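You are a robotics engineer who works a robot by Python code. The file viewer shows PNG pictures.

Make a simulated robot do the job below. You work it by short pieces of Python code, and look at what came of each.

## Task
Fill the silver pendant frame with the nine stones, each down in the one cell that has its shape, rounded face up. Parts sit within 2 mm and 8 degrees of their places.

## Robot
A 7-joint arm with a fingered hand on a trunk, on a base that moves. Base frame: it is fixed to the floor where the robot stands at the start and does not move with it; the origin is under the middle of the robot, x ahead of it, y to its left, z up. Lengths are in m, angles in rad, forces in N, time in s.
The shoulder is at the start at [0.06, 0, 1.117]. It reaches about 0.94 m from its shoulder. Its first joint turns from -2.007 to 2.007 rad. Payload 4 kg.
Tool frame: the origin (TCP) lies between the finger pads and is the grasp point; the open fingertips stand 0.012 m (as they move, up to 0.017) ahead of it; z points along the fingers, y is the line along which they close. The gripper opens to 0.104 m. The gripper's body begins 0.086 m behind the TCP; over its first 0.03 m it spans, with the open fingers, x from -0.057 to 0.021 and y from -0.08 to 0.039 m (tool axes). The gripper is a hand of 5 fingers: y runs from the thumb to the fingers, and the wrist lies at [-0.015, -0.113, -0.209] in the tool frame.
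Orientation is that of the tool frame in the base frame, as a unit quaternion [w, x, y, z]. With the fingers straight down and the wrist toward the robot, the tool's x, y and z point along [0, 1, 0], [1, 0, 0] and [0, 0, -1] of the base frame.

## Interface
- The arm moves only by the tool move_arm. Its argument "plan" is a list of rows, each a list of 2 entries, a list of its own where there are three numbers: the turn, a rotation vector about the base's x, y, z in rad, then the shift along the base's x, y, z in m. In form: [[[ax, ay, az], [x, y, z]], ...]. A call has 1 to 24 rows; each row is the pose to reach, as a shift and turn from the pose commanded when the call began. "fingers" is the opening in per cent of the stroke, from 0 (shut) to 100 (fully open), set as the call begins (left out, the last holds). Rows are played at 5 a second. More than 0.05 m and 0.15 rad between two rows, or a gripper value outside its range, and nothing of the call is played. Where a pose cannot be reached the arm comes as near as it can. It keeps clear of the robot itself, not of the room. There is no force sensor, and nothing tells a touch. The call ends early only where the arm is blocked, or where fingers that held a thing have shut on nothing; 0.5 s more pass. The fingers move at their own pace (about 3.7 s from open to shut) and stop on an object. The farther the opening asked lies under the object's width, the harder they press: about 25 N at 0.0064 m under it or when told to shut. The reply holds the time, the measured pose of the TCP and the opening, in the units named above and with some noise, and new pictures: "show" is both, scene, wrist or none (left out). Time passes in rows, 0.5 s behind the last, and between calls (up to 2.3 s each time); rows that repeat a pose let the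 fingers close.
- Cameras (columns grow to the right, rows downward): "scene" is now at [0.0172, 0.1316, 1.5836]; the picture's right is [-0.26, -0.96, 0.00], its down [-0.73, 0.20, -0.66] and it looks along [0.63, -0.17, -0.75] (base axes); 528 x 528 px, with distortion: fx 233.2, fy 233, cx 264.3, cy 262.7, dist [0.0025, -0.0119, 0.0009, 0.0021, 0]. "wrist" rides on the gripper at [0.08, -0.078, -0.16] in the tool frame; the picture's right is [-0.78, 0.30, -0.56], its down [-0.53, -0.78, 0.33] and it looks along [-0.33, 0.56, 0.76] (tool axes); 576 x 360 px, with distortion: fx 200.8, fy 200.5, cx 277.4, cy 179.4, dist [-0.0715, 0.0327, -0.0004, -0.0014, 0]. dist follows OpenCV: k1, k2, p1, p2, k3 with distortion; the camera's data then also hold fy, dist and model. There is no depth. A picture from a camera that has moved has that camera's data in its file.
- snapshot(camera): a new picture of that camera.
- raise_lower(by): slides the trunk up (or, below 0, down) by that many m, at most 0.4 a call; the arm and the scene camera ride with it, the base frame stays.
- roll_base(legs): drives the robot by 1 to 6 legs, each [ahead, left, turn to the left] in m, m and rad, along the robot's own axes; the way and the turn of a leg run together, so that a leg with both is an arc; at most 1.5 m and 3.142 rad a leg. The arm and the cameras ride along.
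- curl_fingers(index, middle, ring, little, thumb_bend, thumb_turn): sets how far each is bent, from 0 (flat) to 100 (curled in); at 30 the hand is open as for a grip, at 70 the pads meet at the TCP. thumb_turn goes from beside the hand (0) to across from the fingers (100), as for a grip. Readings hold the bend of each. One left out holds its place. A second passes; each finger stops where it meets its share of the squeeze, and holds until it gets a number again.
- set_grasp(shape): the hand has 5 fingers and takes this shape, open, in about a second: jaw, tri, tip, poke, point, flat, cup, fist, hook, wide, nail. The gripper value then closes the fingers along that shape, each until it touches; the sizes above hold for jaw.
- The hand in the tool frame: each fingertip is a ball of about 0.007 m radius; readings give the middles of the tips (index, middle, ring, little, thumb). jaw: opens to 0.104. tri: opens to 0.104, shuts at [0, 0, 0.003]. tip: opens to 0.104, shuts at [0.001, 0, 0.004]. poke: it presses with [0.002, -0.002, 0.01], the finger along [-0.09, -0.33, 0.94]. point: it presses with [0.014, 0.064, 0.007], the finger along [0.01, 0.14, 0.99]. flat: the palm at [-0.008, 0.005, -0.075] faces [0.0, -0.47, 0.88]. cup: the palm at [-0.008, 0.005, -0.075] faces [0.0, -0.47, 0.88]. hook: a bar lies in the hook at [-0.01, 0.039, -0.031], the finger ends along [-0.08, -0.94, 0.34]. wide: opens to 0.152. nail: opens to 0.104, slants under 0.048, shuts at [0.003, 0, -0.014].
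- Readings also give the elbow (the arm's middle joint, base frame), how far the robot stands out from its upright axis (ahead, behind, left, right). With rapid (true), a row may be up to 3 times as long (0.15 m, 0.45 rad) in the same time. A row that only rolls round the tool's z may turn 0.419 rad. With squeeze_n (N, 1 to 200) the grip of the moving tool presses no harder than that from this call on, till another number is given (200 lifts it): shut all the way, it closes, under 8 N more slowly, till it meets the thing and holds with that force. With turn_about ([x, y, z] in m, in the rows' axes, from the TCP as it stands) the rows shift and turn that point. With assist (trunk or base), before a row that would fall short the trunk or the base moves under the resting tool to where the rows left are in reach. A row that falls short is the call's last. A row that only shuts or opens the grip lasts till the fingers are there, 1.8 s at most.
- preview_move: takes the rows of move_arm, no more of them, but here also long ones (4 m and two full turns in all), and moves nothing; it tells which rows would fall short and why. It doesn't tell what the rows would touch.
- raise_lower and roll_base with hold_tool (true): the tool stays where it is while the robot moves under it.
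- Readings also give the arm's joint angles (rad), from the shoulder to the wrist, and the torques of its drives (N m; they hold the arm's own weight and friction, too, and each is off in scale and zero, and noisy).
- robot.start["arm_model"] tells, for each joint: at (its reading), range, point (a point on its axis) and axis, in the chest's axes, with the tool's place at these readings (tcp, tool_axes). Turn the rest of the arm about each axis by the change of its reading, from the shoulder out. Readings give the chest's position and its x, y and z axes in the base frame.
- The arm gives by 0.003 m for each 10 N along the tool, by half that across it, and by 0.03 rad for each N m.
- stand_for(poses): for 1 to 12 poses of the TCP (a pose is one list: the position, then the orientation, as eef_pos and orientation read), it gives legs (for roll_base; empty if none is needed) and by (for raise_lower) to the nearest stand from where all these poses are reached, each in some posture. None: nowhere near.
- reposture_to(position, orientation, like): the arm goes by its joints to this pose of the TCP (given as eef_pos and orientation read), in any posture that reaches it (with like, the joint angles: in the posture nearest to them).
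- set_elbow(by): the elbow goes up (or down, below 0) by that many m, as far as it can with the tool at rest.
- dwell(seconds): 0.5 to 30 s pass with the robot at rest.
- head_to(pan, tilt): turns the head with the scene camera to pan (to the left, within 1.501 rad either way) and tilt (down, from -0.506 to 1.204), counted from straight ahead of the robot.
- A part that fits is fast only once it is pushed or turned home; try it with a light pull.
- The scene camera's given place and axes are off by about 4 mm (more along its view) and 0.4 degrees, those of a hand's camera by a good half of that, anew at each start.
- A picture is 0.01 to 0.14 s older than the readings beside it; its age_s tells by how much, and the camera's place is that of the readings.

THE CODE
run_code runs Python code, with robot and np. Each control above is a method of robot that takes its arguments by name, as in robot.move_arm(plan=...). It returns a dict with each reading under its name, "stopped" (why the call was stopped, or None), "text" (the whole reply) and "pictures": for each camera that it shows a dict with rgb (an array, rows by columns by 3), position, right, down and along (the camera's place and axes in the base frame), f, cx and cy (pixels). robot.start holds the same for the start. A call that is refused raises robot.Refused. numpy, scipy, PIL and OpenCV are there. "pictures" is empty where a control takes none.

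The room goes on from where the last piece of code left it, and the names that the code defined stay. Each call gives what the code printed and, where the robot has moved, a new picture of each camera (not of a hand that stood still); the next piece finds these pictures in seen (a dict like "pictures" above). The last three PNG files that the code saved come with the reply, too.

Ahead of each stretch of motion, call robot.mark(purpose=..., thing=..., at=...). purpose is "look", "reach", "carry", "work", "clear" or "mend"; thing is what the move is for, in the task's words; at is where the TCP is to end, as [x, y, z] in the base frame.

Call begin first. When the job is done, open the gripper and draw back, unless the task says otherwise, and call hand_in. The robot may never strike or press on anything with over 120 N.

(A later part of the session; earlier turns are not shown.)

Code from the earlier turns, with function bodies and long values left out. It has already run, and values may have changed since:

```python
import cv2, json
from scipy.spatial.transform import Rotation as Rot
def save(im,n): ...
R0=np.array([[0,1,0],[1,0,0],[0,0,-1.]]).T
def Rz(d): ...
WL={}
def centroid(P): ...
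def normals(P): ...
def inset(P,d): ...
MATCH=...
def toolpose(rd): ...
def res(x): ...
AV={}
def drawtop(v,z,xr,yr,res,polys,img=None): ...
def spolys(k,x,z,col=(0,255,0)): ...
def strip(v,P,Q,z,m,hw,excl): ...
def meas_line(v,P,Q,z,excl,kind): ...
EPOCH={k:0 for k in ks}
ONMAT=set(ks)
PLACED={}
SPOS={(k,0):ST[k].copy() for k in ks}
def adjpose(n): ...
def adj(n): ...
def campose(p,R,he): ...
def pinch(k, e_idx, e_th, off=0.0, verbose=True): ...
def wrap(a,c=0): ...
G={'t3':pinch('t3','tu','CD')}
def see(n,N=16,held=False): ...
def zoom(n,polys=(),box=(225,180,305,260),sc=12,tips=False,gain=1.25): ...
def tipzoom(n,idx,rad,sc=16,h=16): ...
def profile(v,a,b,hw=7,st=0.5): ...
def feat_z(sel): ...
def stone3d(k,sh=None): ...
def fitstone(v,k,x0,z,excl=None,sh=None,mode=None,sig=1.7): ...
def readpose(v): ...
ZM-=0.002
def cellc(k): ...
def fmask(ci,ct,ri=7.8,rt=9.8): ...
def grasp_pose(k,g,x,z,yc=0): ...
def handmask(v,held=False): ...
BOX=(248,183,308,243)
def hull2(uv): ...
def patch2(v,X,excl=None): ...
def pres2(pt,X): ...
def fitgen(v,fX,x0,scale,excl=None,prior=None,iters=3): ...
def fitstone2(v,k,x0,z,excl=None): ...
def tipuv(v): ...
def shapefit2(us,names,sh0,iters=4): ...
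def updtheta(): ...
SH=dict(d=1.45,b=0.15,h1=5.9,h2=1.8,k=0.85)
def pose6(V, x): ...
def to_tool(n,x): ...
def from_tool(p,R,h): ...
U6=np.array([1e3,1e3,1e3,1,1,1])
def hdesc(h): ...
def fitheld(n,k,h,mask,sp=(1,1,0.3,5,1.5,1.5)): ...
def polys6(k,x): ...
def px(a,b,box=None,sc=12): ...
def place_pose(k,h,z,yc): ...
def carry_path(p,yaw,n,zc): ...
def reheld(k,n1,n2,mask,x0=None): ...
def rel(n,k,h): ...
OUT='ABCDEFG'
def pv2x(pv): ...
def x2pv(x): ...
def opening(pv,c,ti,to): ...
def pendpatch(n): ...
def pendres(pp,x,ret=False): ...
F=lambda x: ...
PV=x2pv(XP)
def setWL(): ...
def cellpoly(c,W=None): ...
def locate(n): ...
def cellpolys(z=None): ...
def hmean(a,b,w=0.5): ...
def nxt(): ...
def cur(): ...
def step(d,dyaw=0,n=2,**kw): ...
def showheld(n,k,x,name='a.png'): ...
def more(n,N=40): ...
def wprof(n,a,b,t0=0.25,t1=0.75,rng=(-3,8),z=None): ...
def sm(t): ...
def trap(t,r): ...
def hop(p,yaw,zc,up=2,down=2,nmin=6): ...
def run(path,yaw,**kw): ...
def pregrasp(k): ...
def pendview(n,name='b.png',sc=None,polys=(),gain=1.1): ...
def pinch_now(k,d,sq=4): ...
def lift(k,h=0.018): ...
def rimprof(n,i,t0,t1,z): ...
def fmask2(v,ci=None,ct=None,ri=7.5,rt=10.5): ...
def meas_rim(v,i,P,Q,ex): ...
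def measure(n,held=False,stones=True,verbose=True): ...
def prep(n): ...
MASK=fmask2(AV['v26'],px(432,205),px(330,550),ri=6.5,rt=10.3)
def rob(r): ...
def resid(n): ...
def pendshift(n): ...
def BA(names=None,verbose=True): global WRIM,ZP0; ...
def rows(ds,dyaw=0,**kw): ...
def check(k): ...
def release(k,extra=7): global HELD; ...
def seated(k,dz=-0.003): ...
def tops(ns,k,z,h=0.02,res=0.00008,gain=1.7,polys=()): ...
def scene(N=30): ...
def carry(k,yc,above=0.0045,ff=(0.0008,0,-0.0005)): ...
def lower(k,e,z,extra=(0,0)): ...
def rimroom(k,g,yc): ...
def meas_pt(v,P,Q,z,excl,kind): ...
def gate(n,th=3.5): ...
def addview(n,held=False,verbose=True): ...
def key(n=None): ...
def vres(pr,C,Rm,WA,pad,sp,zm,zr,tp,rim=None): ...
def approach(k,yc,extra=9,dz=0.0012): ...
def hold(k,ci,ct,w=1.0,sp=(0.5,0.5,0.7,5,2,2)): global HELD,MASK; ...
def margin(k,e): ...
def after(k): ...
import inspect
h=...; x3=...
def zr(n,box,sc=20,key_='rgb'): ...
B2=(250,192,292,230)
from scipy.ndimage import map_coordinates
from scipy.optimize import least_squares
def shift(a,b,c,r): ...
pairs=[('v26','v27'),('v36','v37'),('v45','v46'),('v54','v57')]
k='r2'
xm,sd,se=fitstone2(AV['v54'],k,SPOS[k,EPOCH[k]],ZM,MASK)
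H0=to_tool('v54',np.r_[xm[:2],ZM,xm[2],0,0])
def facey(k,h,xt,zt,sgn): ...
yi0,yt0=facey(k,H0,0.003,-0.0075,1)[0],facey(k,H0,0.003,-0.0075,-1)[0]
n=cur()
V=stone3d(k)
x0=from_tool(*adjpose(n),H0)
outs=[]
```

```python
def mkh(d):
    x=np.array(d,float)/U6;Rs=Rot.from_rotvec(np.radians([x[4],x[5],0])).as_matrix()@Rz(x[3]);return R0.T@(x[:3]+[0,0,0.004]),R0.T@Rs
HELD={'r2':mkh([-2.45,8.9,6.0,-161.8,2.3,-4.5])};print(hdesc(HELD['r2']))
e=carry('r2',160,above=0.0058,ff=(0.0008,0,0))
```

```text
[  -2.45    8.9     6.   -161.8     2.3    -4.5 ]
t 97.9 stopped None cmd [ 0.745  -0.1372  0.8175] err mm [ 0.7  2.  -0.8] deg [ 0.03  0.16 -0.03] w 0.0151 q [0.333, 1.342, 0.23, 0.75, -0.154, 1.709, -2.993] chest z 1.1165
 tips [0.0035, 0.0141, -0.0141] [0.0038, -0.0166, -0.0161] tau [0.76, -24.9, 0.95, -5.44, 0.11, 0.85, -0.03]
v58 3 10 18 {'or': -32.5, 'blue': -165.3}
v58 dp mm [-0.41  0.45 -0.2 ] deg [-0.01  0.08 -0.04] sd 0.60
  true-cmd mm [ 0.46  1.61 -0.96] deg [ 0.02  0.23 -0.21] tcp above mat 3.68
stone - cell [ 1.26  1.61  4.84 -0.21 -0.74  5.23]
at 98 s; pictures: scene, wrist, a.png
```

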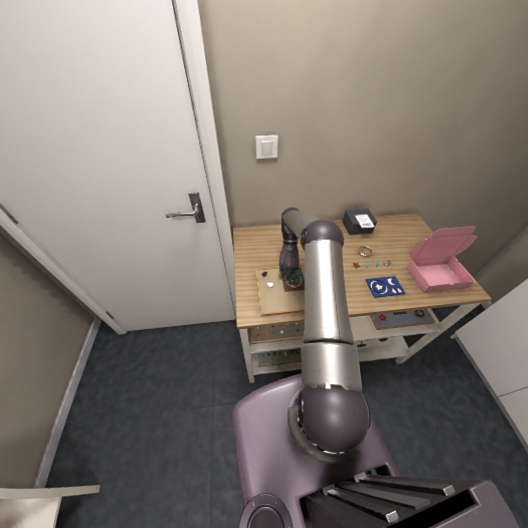

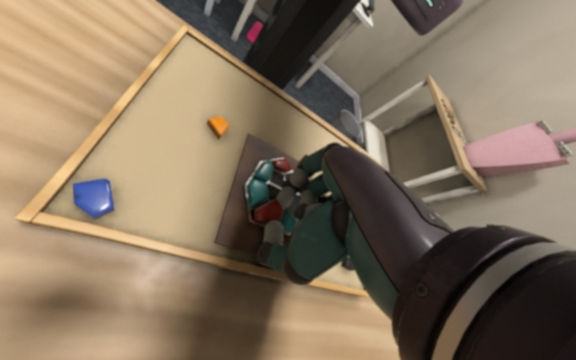

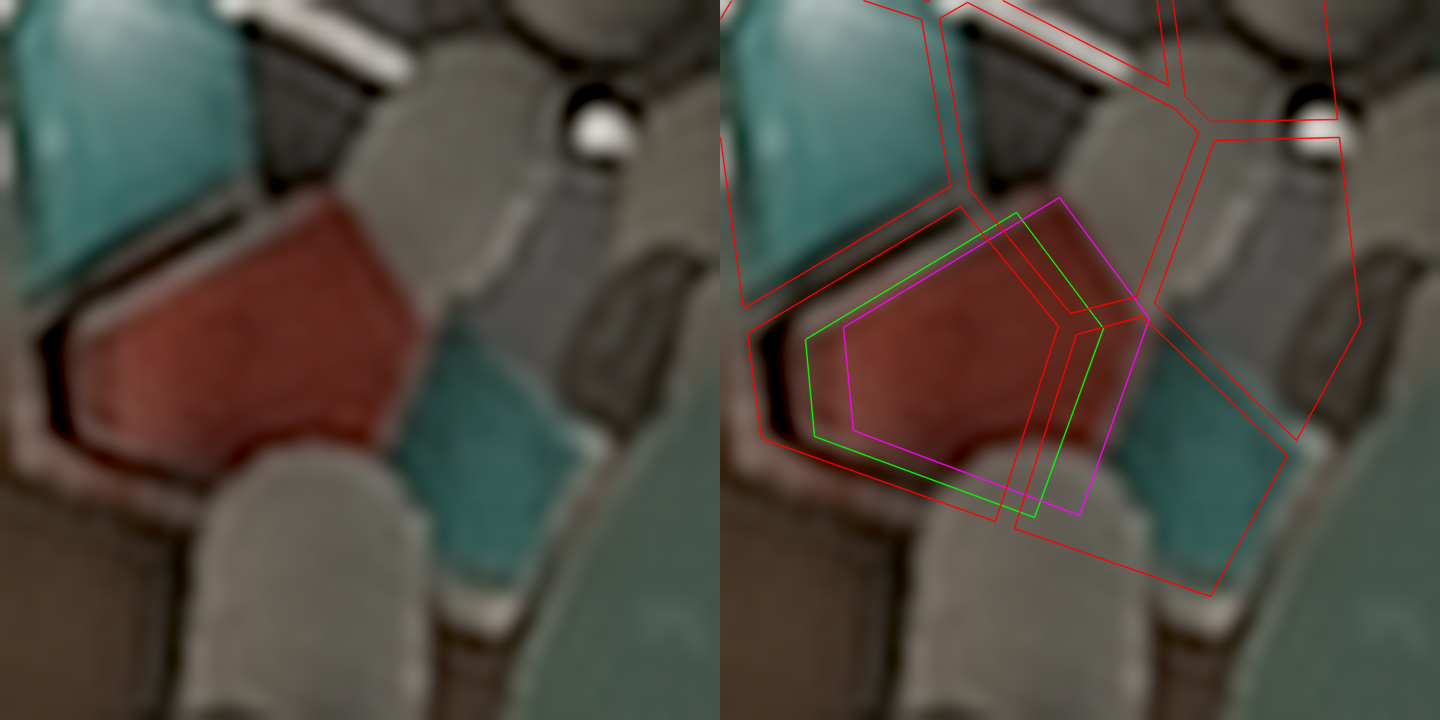

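```python
more(cur(),40);key();x,e=rel(cur(),'r2',HELD['r2']);h2,x2=fitheld(cur(),'r2',HELD['r2'],MASK,sp=(0.7,0.7,0.5,5,2,2))
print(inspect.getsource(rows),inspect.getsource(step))
pendview(cur(),'b.png',polys=cellpolys())
```

```text
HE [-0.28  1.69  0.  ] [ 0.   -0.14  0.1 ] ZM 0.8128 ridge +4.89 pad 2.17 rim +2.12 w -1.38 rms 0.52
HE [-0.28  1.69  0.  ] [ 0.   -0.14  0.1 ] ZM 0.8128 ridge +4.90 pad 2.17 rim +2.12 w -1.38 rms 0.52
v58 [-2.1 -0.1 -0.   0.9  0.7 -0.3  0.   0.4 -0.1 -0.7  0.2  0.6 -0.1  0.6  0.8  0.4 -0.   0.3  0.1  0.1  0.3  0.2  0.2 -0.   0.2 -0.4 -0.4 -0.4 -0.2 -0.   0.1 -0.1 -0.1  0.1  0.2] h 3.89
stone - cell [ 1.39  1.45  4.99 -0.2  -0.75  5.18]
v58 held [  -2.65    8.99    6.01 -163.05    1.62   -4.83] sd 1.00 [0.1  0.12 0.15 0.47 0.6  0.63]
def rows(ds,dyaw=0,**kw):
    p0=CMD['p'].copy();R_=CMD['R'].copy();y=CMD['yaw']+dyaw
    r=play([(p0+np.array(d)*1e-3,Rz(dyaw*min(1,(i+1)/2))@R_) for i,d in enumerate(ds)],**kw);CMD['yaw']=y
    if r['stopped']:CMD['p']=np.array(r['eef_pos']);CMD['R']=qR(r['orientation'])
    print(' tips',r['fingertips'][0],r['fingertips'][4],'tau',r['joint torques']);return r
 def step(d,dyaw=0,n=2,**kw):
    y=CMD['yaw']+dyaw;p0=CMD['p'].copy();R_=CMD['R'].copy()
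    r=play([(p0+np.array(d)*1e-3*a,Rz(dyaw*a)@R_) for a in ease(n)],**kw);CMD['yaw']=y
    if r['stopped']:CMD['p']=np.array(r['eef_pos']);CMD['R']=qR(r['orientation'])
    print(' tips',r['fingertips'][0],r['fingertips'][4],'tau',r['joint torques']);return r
at 98 s; pictures: b.png
```

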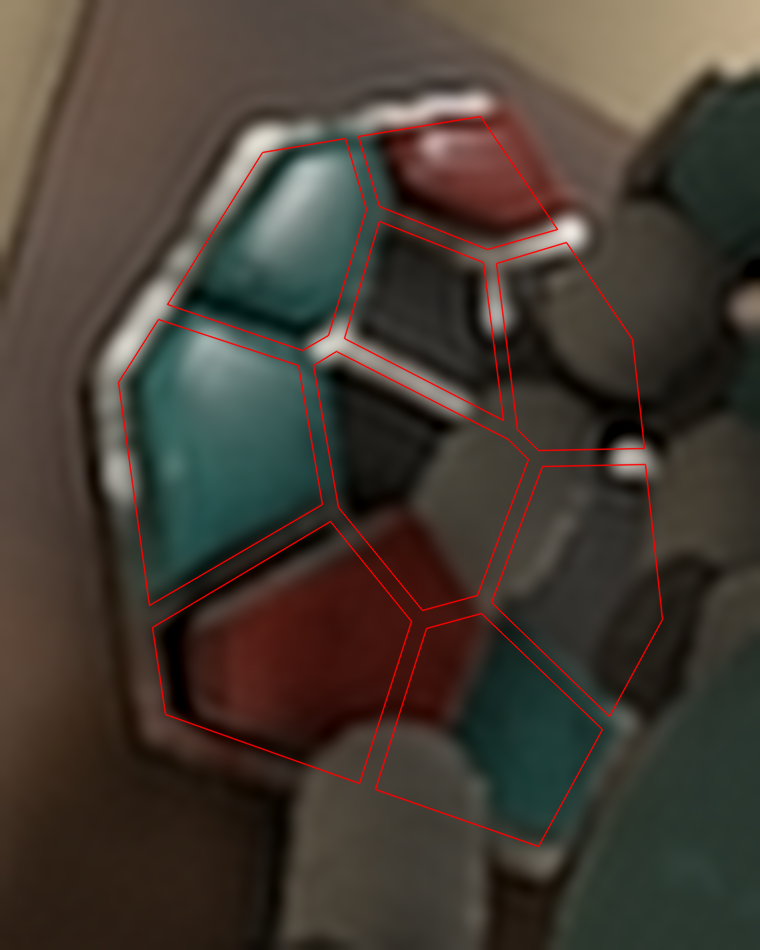

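```python
HELD['r2']=hmean(HELD['r2'],h2,0.5)
d=np.array([-0.9,-1.0,-1.8]);rows([d*[0.7,0.7,0.3],d*[1,1,0.8],d,d],0.8);e=check('r2');print(margin('r2',e))
```

```text
t 98.9 stopped None cmd [ 0.7441 -0.1382  0.8157] err mm [-0.7 -0.4  0.6] deg [ 0.05  0.32 -0.17] w 0.0151 q [0.335, 1.34, 0.229, 0.759, -0.162, 1.705, -3.005] chest z 1.1165
 tips [0.0035, 0.0141, -0.0141] [0.0038, -0.0166, -0.0161] tau [0.67, -24.74, 0.93, -5.54, 0.03, 0.77, -0.05]
v59 2 10 18 {'or': -32.8, 'blue': -165.0}
v59 dp mm [ 0.51  1.37 -0.15] deg [-0.03 -0.01 -0.01] sd 0.38
  true-cmd mm [-0.66  0.27  0.17] deg [ 0.01  0.26 -0.19] tcp above mat 3.05
stone - cell [-0.6  -0.73  4.16 -0.01 -0.45  5.3 ]
0.9286697098695658
at 99 s; pictures: scene, wrist, a.png
```

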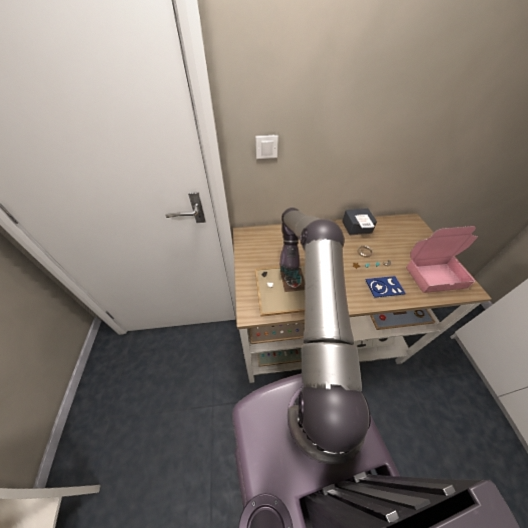

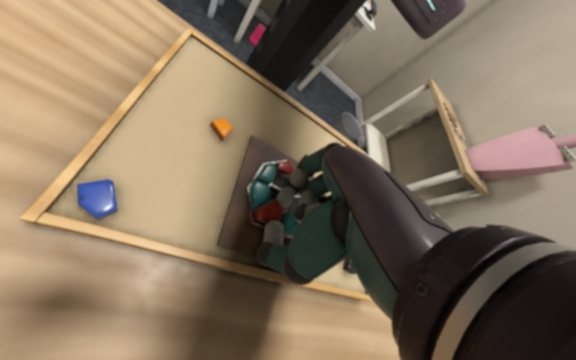

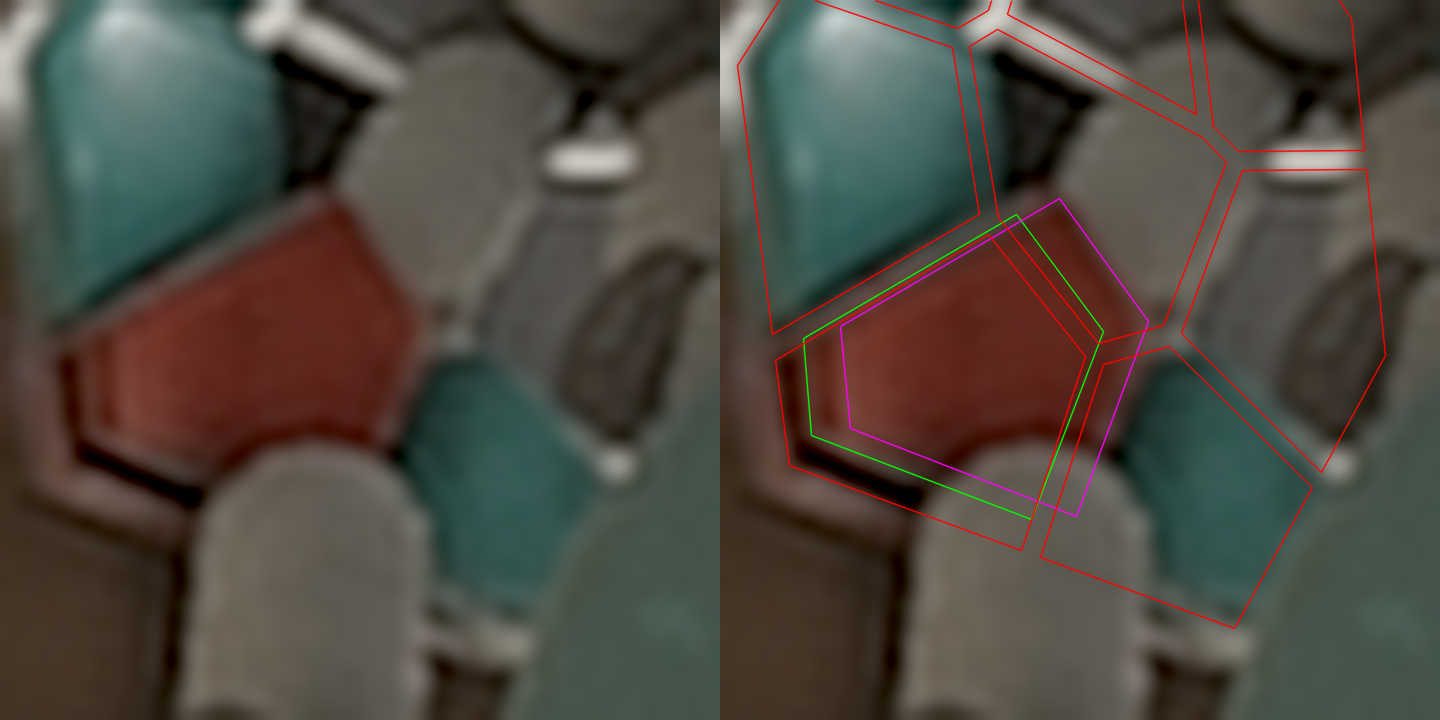

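```python
d=np.array([0.85,0.7,-2.0]);rows([d*[0.8,0.8,0.25],d*[1,1,0.7],d,d]);e=check('r2');print(margin('r2',e-[0.4,0,0,0,0,0]))
```

```text
t 99.8 stopped None cmd [ 0.7449 -0.1375  0.8137] err mm [ 0.1  1.  -1.1] deg [ 0.05  0.32 -0.17] w 0.0151 q [0.332, 1.349, 0.23, 0.75, -0.162, 1.705, -3.005] chest z 1.1165
 tips [0.0035, 0.0141, -0.0141] [0.0038, -0.0166, -0.0161] tau [0.27, -23.91, 0.92, -5.73, 0.09, 0.77, 0.0]
v60 1 8 18 {'or': -32.7, 'blue': -165.7}
v60 dp mm [-0.3   0.01  0.66] deg [-0.03  0.02  0.02] sd 0.39
  true-cmd mm [-0.35  0.43 -0.46] deg [ 0.04  0.31 -0.22] tcp above mat 0.41
stone - cell [ 0.56  0.12  1.52 -0.04 -0.42  5.35]
0.16431795141227382
at 100 s; pictures: scene, wrist, a.png
```

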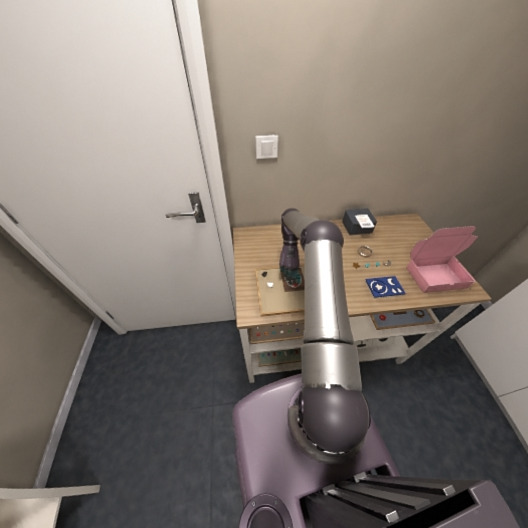

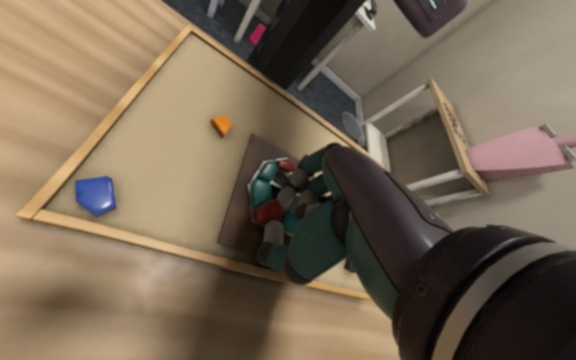

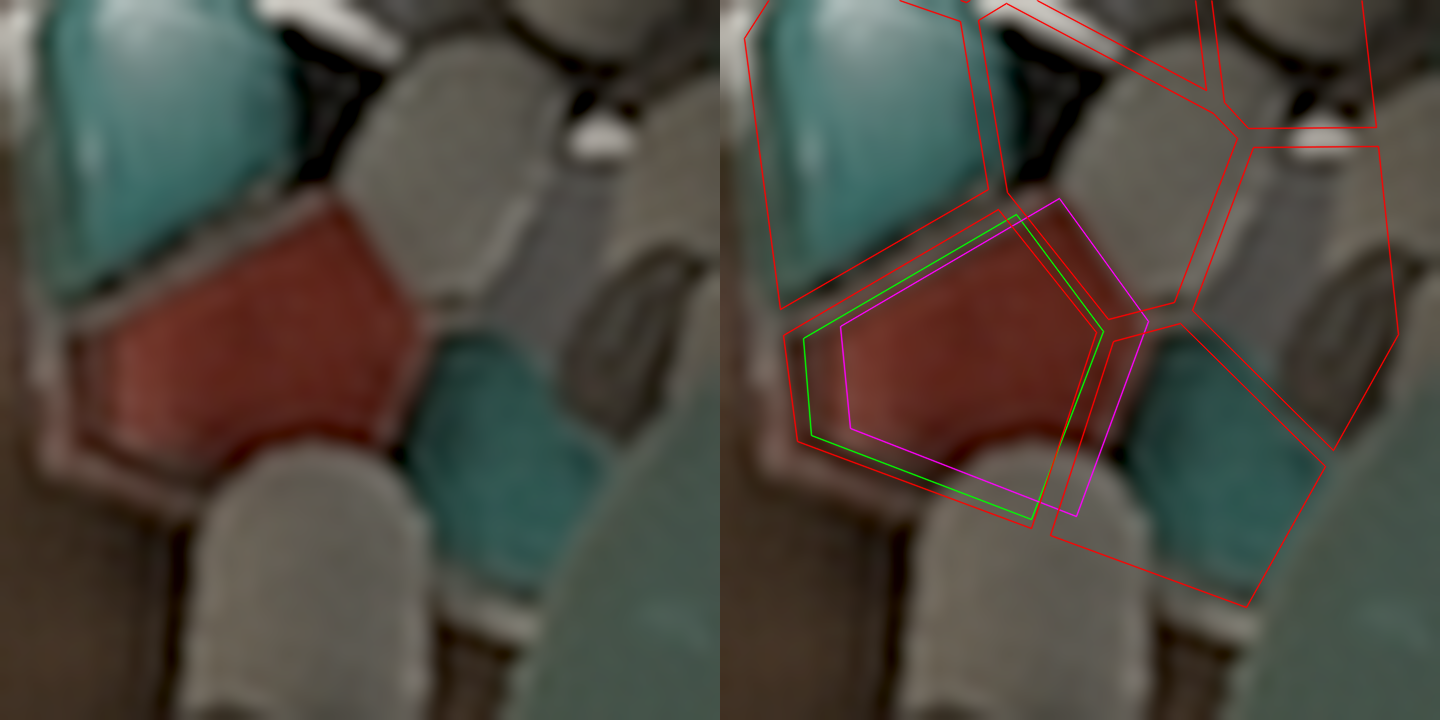

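```python
d=np.array([-0.15,-0.1,-1.3]);rows([d*0.6,d,d]);e=check('r2');print(margin('r2',e-[0.4,0,0,0,0,0]))
h2,x2=fitheld(cur(),'r2',HELD['r2'],MASK,sp=(0.7,0.7,0.5,5,2,2));h2,x2=fitheld('v60','r2',HELD['r2'],MASK,sp=(0.7,0.7,0.5,5,2,2))
```

```text
t 100.5 stopped None cmd [ 0.7448 -0.1376  0.8124] err mm [ 0.7  0.6 -0.1] deg [ 0.05  0.32 -0.17] w 0.0146 q [0.332, 1.353, 0.229, 0.744, -0.162, 1.709, -3.005] chest z 1.1165
 tips [0.0035, 0.0141, -0.0141] [0.0038, -0.0166, -0.0161] tau [-0.14, -23.5, 0.93, -5.9, 0.13, 0.78, -0.02]
v61 1 9 18 {'or': -32.9, 'blue': -165.1}
v61 dp mm [-0.29  0.03  0.01] deg [-0.02 -0.01 -0.01] sd 0.34
  true-cmd mm [ 0.24  0.08 -0.23] deg [-0.01  0.33 -0.18] tcp above mat -0.66
stone - cell [ 1.01 -0.33  0.46 -0.01 -0.47  5.36]
0.6535536657325506
v61 held [  -2.13    9.09    6.23 -163.46    1.35   -5.03] sd 0.98 [0.1  0.12 0.15 0.45 0.58 0.62]
v60 held [  -2.23    9.02    6.16 -163.77    1.8    -4.67] sd 0.91 [0.1  0.12 0.15 0.44 0.61 0.63]
at 101 s; pictures: scene, wrist, a.png
```

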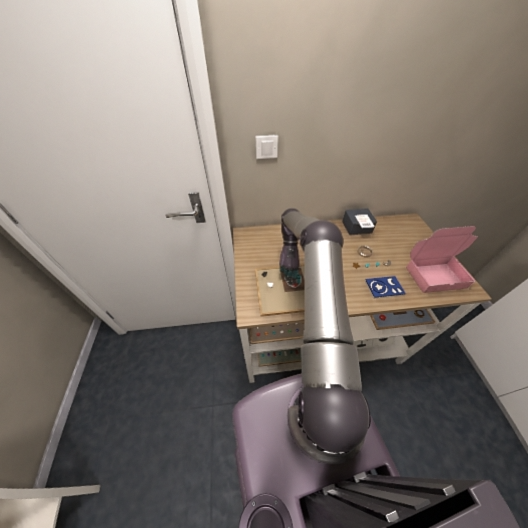

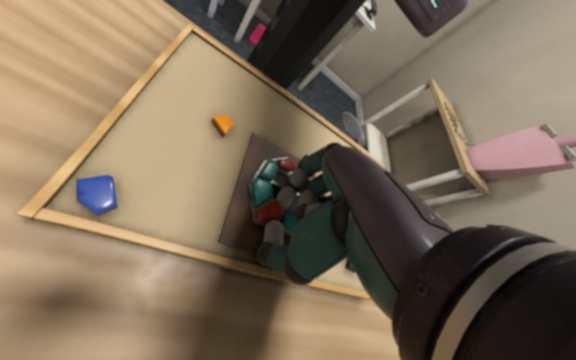

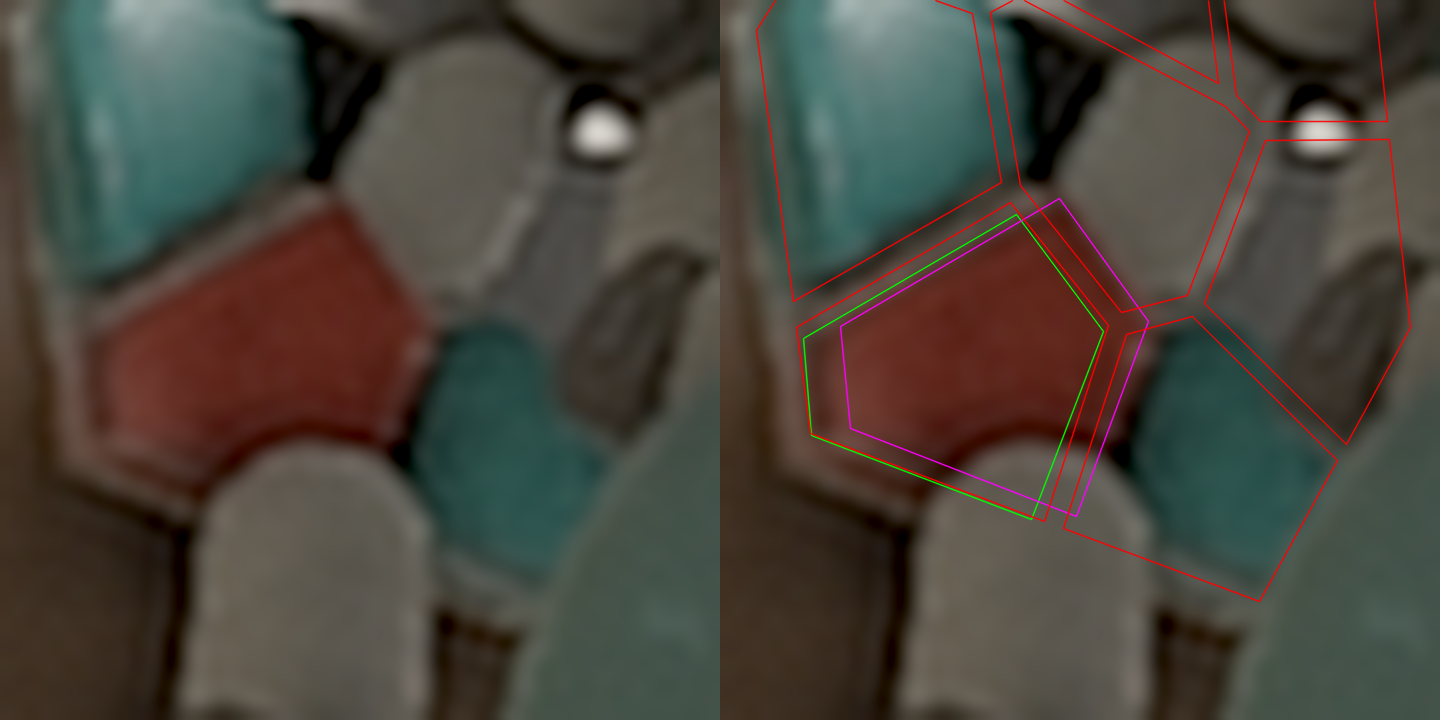

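```python
release('r2',extra=4.5);pendview(cur(),'b.png',polys=sum([seated(k,-0.002) for k in PLACED],[]))
```

```text
t 102.0 stopped None cmd [ 0.7448 -0.1376  0.8124] err mm [ 1.   0.7 -0.5] deg [ 0.05  0.32 -0.17] w 0.0245 q [0.332, 1.354, 0.229, 0.742, -0.162, 1.709, -3.005] chest z 1.1165
[0.002, 0.0202, -0.0145] [0.0012, -0.0203, -0.0152] [0.04, -24.5, 0.83, -5.66, 0.13, 0.87, -0.03]
v62 1 8 18 {'or': -32.7, 'blue': -165.0}
v62 dp mm [-0.41  0.09 -0.02] deg [-0.02 -0.02 -0.01] sd 0.31
  true-cmd mm [ 0.42  0.23 -0.66] deg [ 0.    0.31 -0.18] tcp above mat -1.08
at 102 s; pictures: scene, wrist, a.png, b.png
```

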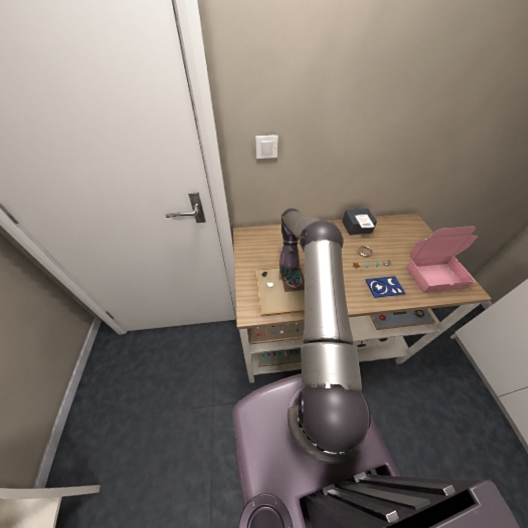

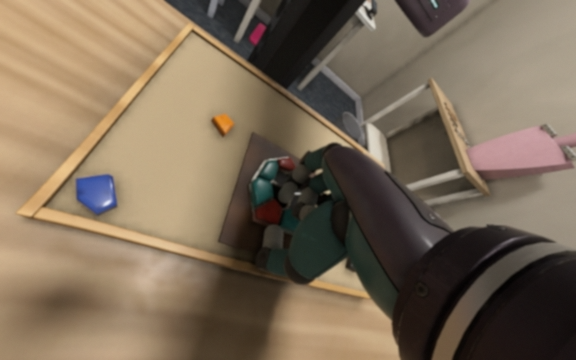

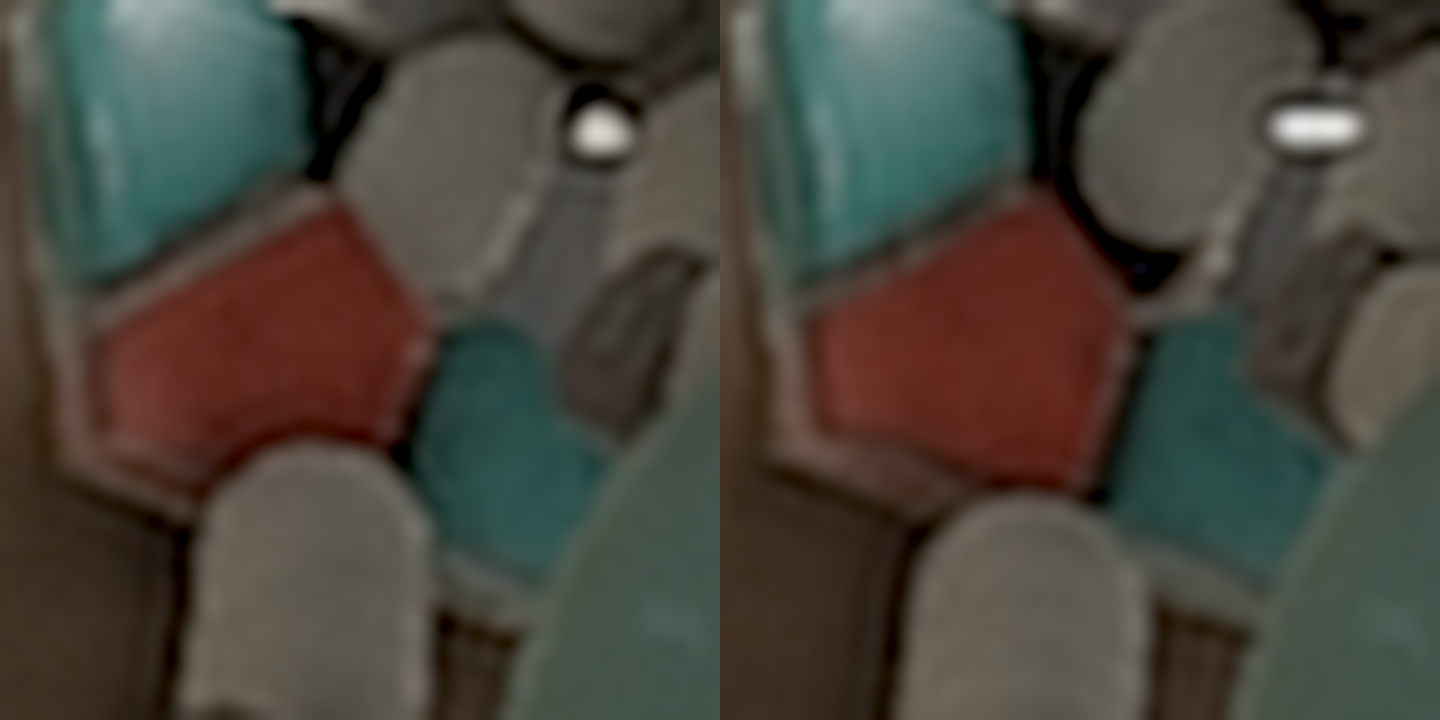

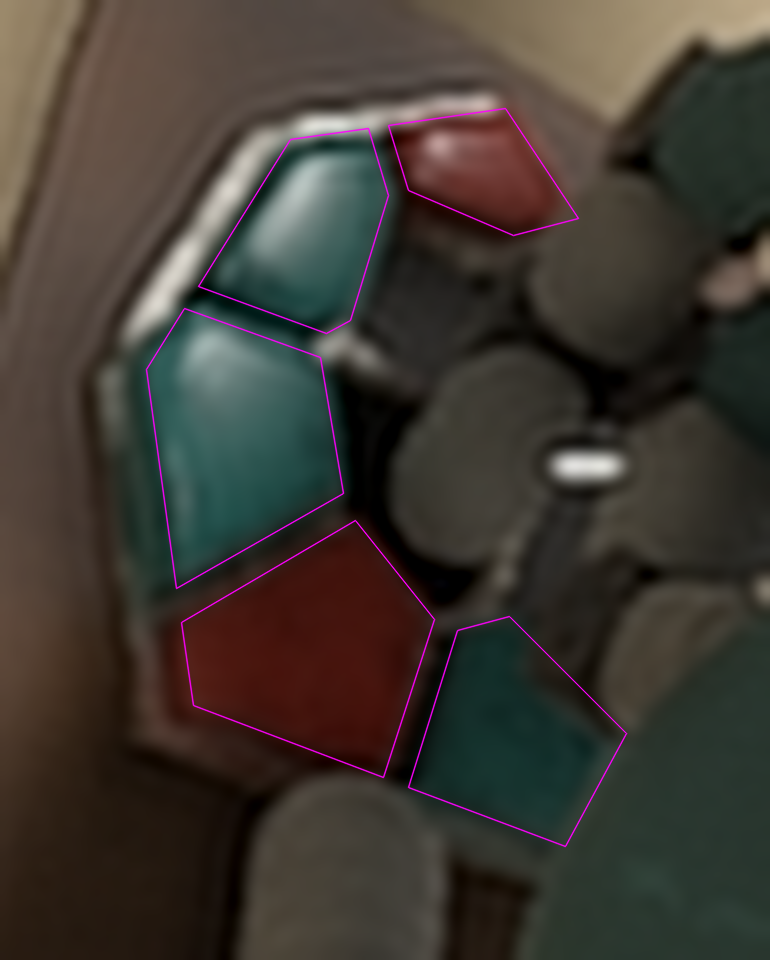

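```python
print(MATCH, list(WL), G.keys(), EPOCH, {k:SPOS[k,EPOCH[k]] for k in ONMAT})
cells={MATCH[k][0]:k for k in MATCH}
def edges(k):
    C=cellpoly(MATCH[k][0]);cc=centroid(C);P=inset(C,SH['d']*1e-3);n=normals(P);out=[]
    for i in range(len(P)):
        m=(P[i]+P[(i+1)%len(P)])/2;q=m+n[i]*0.004
        nb=[kk for kk in MATCH if cv2.pointPolygonTest((cellpoly(MATCH[kk][0])*1e3).astype(np.float32),tuple(map(float,q*1e3)),False)>0]
        w=min(WL,key=lambda w:np.linalg.norm(m-(WL[w][0]+np.clip((m-WL[w][0])@(WL[w][1]-WL[w][0])/np.sum((WL[w][1]-WL[w][0])**2),0,1)*(WL[w][1]-WL[w][0]))))
        out.append((w,nb[0] if nb else 'out',round(np.linalg.norm(P[i]-P[(i+1)%len(P)])*1e3,1),round(np.degrees(np.arctan2(n[i][1],n[i][0])))))
    return out
for k in('black','blue','white','or'):print(k,edges(k))
im=np.full((1000,1000,3),255,np.uint8);c0=np.mean([PV[k] for k in OUT],0)
T=lambda P:(np.c_[-(np.atleast_2d(P)[:,1]-c0[1]),-(np.atleast_2d(P)[:,0]-c0[0])]*1e4+500).astype(np.int32)
for k in MATCH:
    P=inset(cellpoly(MATCH[k][0]),SH['d']*1e-3)
    if k in PLACED:cv2.fillPoly(im,[T(P)],(200,220,220))
    cv2.polylines(im,[T(P)],True,(0,0,0),1);cv2.putText(im,k,tuple(map(int,T(centroid(P))[0])),0,0.6,(0,0,200),1)
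for k in PV:cv2.putText(im,k,tuple(map(int,T(PV[k])[0])),0,0.6,(200,0,0),1)
PLAN=im.copy();save(im,'a.png')
```

```text
{'black': ('ML', 147), 'white': ('MC', 171), 't1': ('MR', -57), 'r1': ('BT', 36), 't2': ('UL', -75), 'r2': ('UR', -156), 'or': ('LC', -33), 't3': ('LR', -78), 'blue': ('LL', -162)} ['AB', 'BC', 'CD', 'DE', 'EF', 'FG', 'GA', 'ap', 'pq', 'qg', 'pr', 'rb', 'rs', 'sc', 'qx', 'xf', 'wt', 'tu', 'uv', 'vw', 've', 'ud'] dict_keys(['t3', 't1', 'r1', 't2', 'r2']) {'black': 0, 'white': 0, 't1': 0, 'r1': 0, 't2': 1, 'r2': 0, 'or': 0, 't3': 3, 'blue': 0} {'white': array([  0.7213,  -0.0318, 172.4922]), 'blue': array([   0.7561,   -0.2667, -159.2943]), 'or': array([  0.6686,  -0.2017, -31.8673]), 'black': array([  0.7772,  -0.0275, 147.4589])}
black [('qg', 't2', np.float64(16.6), -31), ('qx', 'white', np.float64(16.3), -111), ('xf', 'blue', np.float64(13.7), -165), ('FG', 'out', np.float64(16.4), 97), ('GA', 'out', np.float64(13.0), 58)]
blue [('xf', 'black', np.float64(14.2), 15), ('qx', 'white', np.float64(2.8), -32), ('vw', 'or', np.float64(18.1), -80), ('ve', 'r1', np.float64(10.2), -150), ('EF', 'out', np.float64(12.4), 135), ('FG', 'out', np.float64(12.1), 97)]
white [('pr', 'r2', np.float64(12.6), -39), ('rs', 't1', np.float64(13.9), -75), ('wt', 't3', np.float64(2.8), -139), ('wt', 'or', np.float64(21.2), 169), ('wt', 'blue', np.float64(2.6), 148), ('qx', 'black', np.float64(16.4), 69), ('pq', 't2', np.float64(6.5), 23)]
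or [('wt', 'white', np.float64(18.8), -11), ('tu', 't3', np.float64(13.8), -103), ('uv', 'r1', np.float64(12.4), 177), ('vw', 'blue', np.float64(16.6), 100)]
at 102 s; pictures: a.png
```

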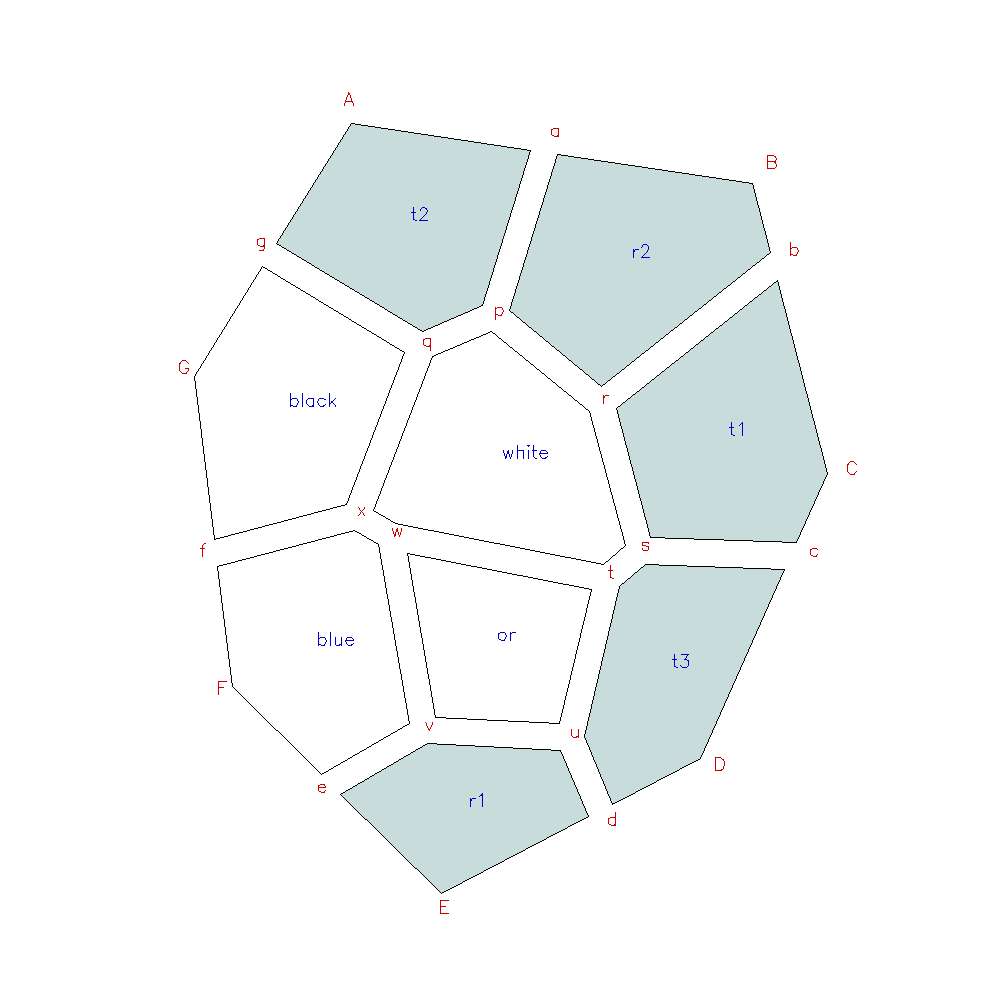

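```python
G['black']=pinch('black','qx','GA'); print(rimroom('black',G['black'],31))
d=approach('black',31,extra=7,dz=0.002)
```

```text
black width 18.0 overlap -1.5..10.1 t 3.0 wedge 11 axis -116.4
black yaw 31 index [(0, np.float64(32.2), 40), (3, np.float64(34.2), 50)]
black yaw 31 thumb [(1, np.float64(397.3), 50), (2, np.float64(218.8), 40)]
None
t 107.2 stopped None cmd [ 0.7782 -0.0259  0.8072] err mm [ 0.3 -0.8  0.4] deg [ 0.04 -0.16  0.09] w 0.0245 q [0.545, 1.025, 0.452, 1.644, 0.878, 0.157, -1.772] chest z 1.1167
 tips [0.002, 0.0202, -0.0145] [0.0012, -0.0203, -0.0152] tau [0.76, -19.01, 3.88, -3.69, 0.12, 0.07, -0.04]
  !! v63 white off by [-1.5063 -4.2578 -0.3307]
  !! v63 white off by [-1.8268 -3.7042 -0.3936]
v63 5 8 2 {'black': 149.5}
v63 dp mm [-0.11  0.44 -0.87] deg [-0.01 -0.02  0.01] sd 0.53
  true-cmd mm [ 0.18 -0.18 -0.22] deg [ 0.04 -0.22  0.1 ] tcp above mat -5.82
fit [  0.7776  -0.0273 149.544 ] map [  0.7772  -0.0275 147.4589] sd 0.67
to go [-0.78  0.18 -1.78] 0.0
at 107 s; pictures: scene, wrist, a.png
```

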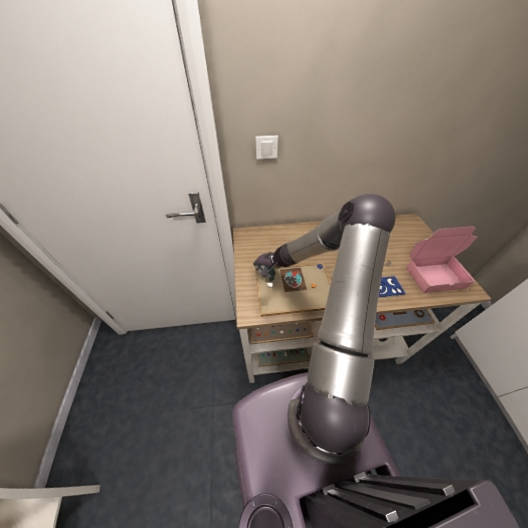

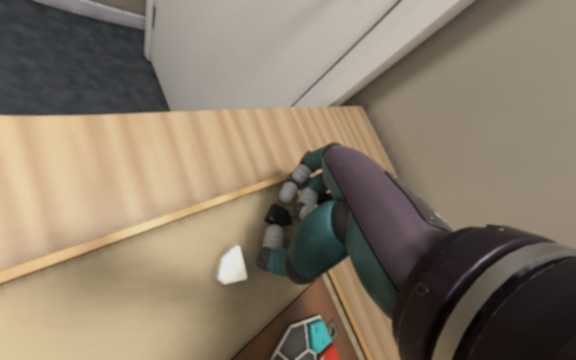

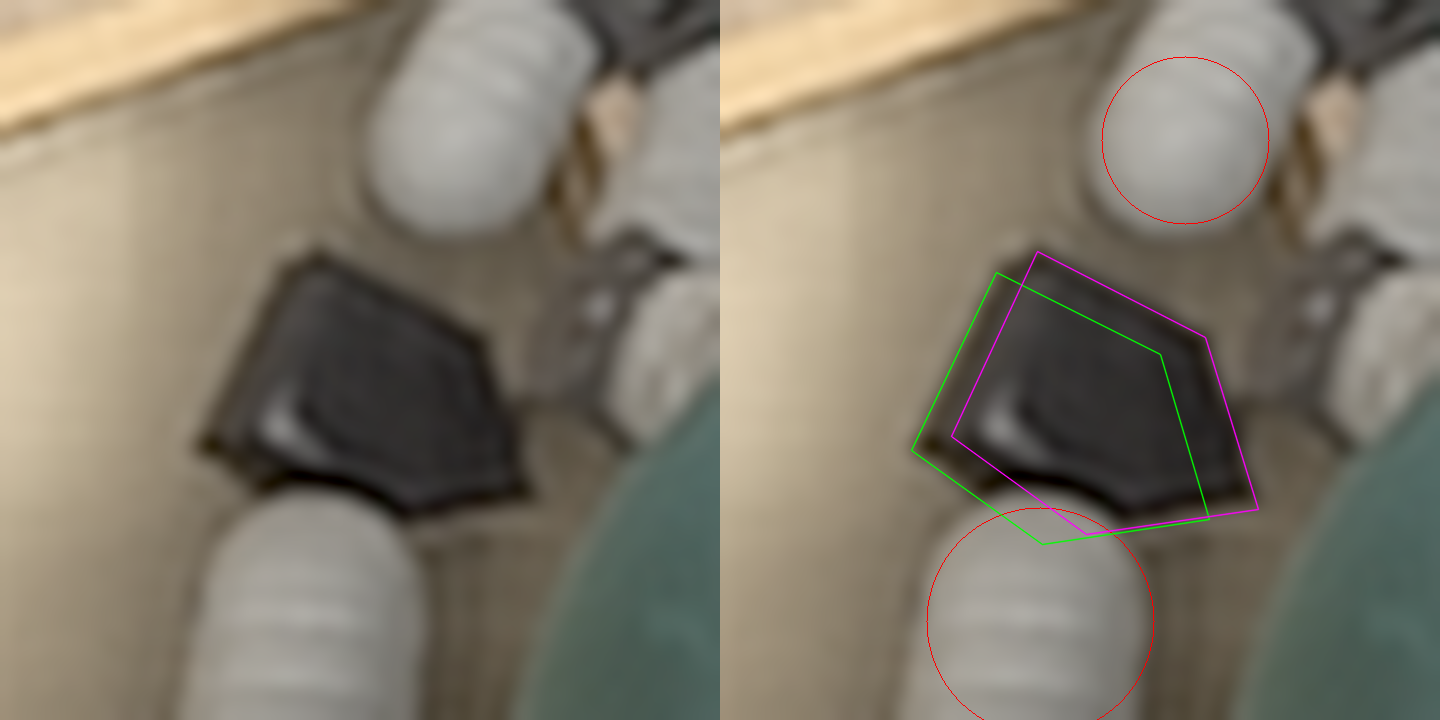

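```python
pinch_now('black',np.array([-0.2,0.0,-1.7]),sq=4);nA=cur()
```

```text
t 107.9 stopped None cmd [ 0.778  -0.0259  0.8055] err mm [-0.8 -1.   0.5] deg [-0.01 -0.26  0.24] w 0.0245 q [0.548, 1.03, 0.456, 1.642, 0.876, 0.155, -1.775] chest z 1.1167
 tips [0.002, 0.0202, -0.0145] [0.0012, -0.0203, -0.0152] tau [0.6, -19.15, 3.81, -4.13, 0.08, 0.06, -0.05]
t 109.2 stopped None cmd [ 0.778  -0.0259  0.8055] err mm [-0.8 -1.2  0.5] deg [-0.01 -0.26  0.24] w 0.0147 q [0.55, 1.03, 0.456, 1.642, 0.876, 0.155, -1.775] chest z 1.1167
 tips [0.0032, 0.0145, -0.0133] [0.0035, -0.0163, -0.0153] tau [0.13, -20.0, 3.57, -3.64, 0.15, 0.18, -0.01]
  !! v64 white off by [-2.5392 -3.8616 -0.6456]
  !! v64 white off by [-2.0375 -3.464  -0.7646]
v64 6 5 2 {}
v64 dp mm [ 0.68  0.45 -0.57] deg [ 0.02 -0.01  0.  ] sd 0.46
  true-cmd mm [-0.47 -0.44 -0.27] deg [ 0.02 -0.23  0.15] tcp above mat -7.57
at 109 s; pictures: scene, wrist, a.png
```

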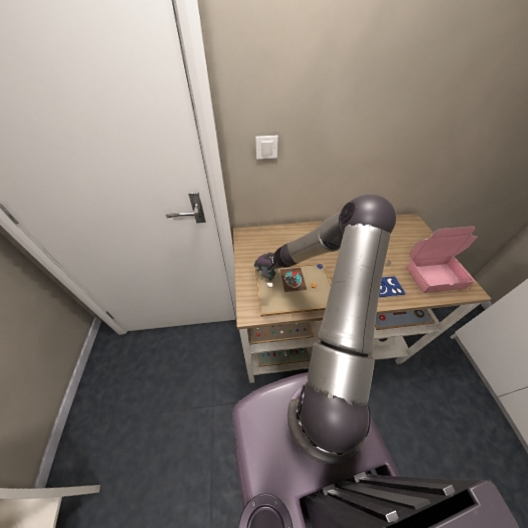

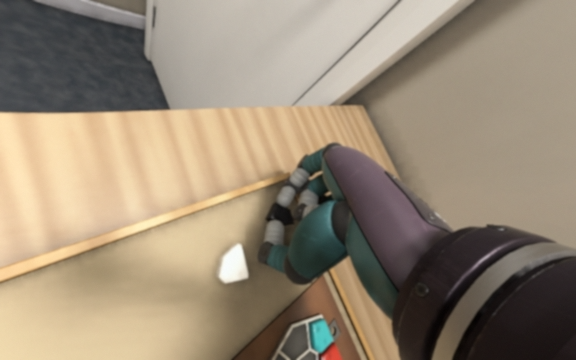

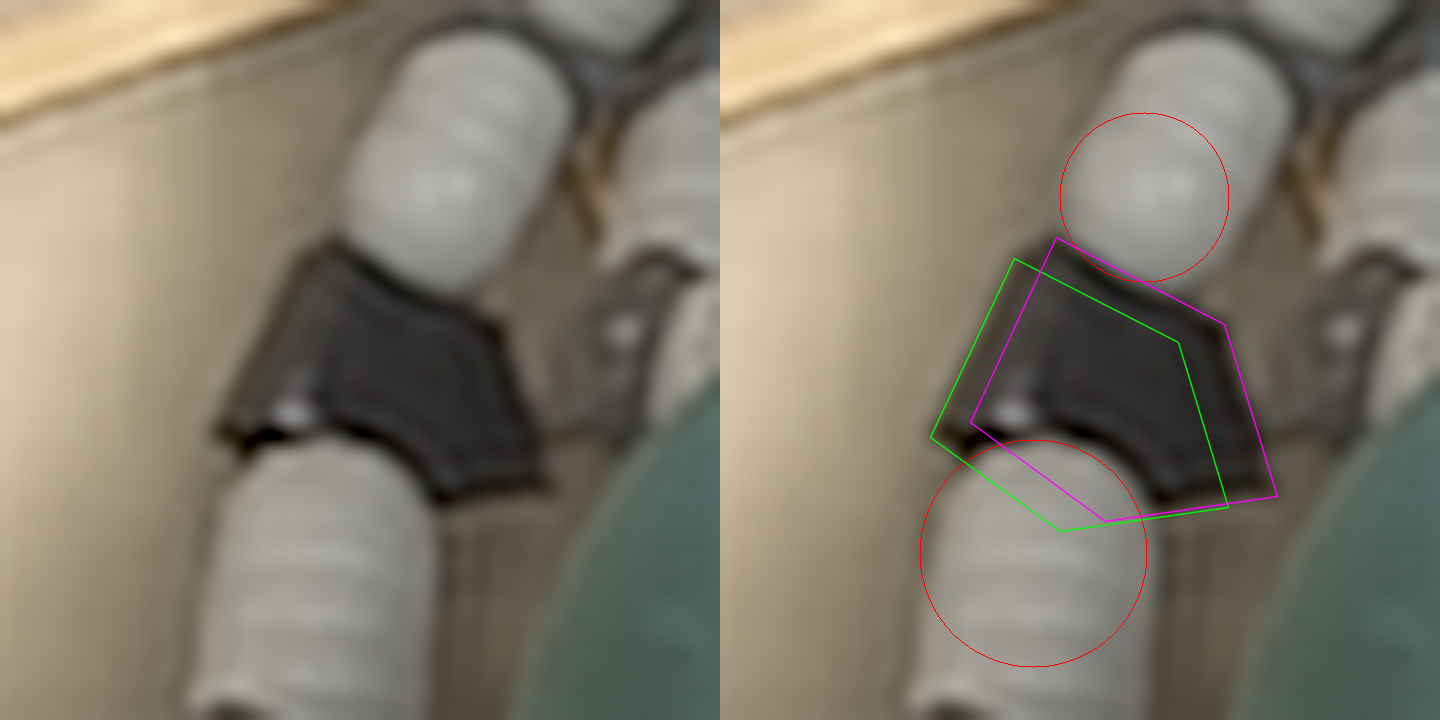

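```python
lift('black');nB=cur();hold('black',(430,208),(328,550))
```

```text
t 110.5 stopped None cmd [ 0.778  -0.0259  0.8235] err mm [ 0.7  1.1 -0.5] deg [-0.01 -0.26  0.24] w 0.0144 q [0.524, 0.976, 0.424, 1.655, 0.874, 0.19, -1.733] chest z 1.1167
 tips [0.0032, 0.0145, -0.0133] [0.0035, -0.0163, -0.0153] tau [-0.22, -19.91, 3.05, -4.15, 0.14, 0.23, 0.02]
v65 11 10 3 {'white': 171.8}
v65 dp mm [-0.18 -0.92 -0.33] deg [ 0.03 -0.01 -0.01] sd 1.00
  true-cmd mm [ 0.17  0.3  -0.47] deg [ 0.05 -0.23  0.13] tcp above mat 10.23
before [ -0.88  -0.79   7.57 116.22   0.1    0.21]
on mat [ -0.54  -0.63   7.57 118.7    0.1    0.21] sd 0.65
v65 held [ -0.53  -0.5    7.37 118.35   0.76   0.6 ] sd 0.67 [0.13 0.09 0.17 0.5  0.59 0.59]
at 111 s; pictures: scene, wrist, a.png, b.png
```

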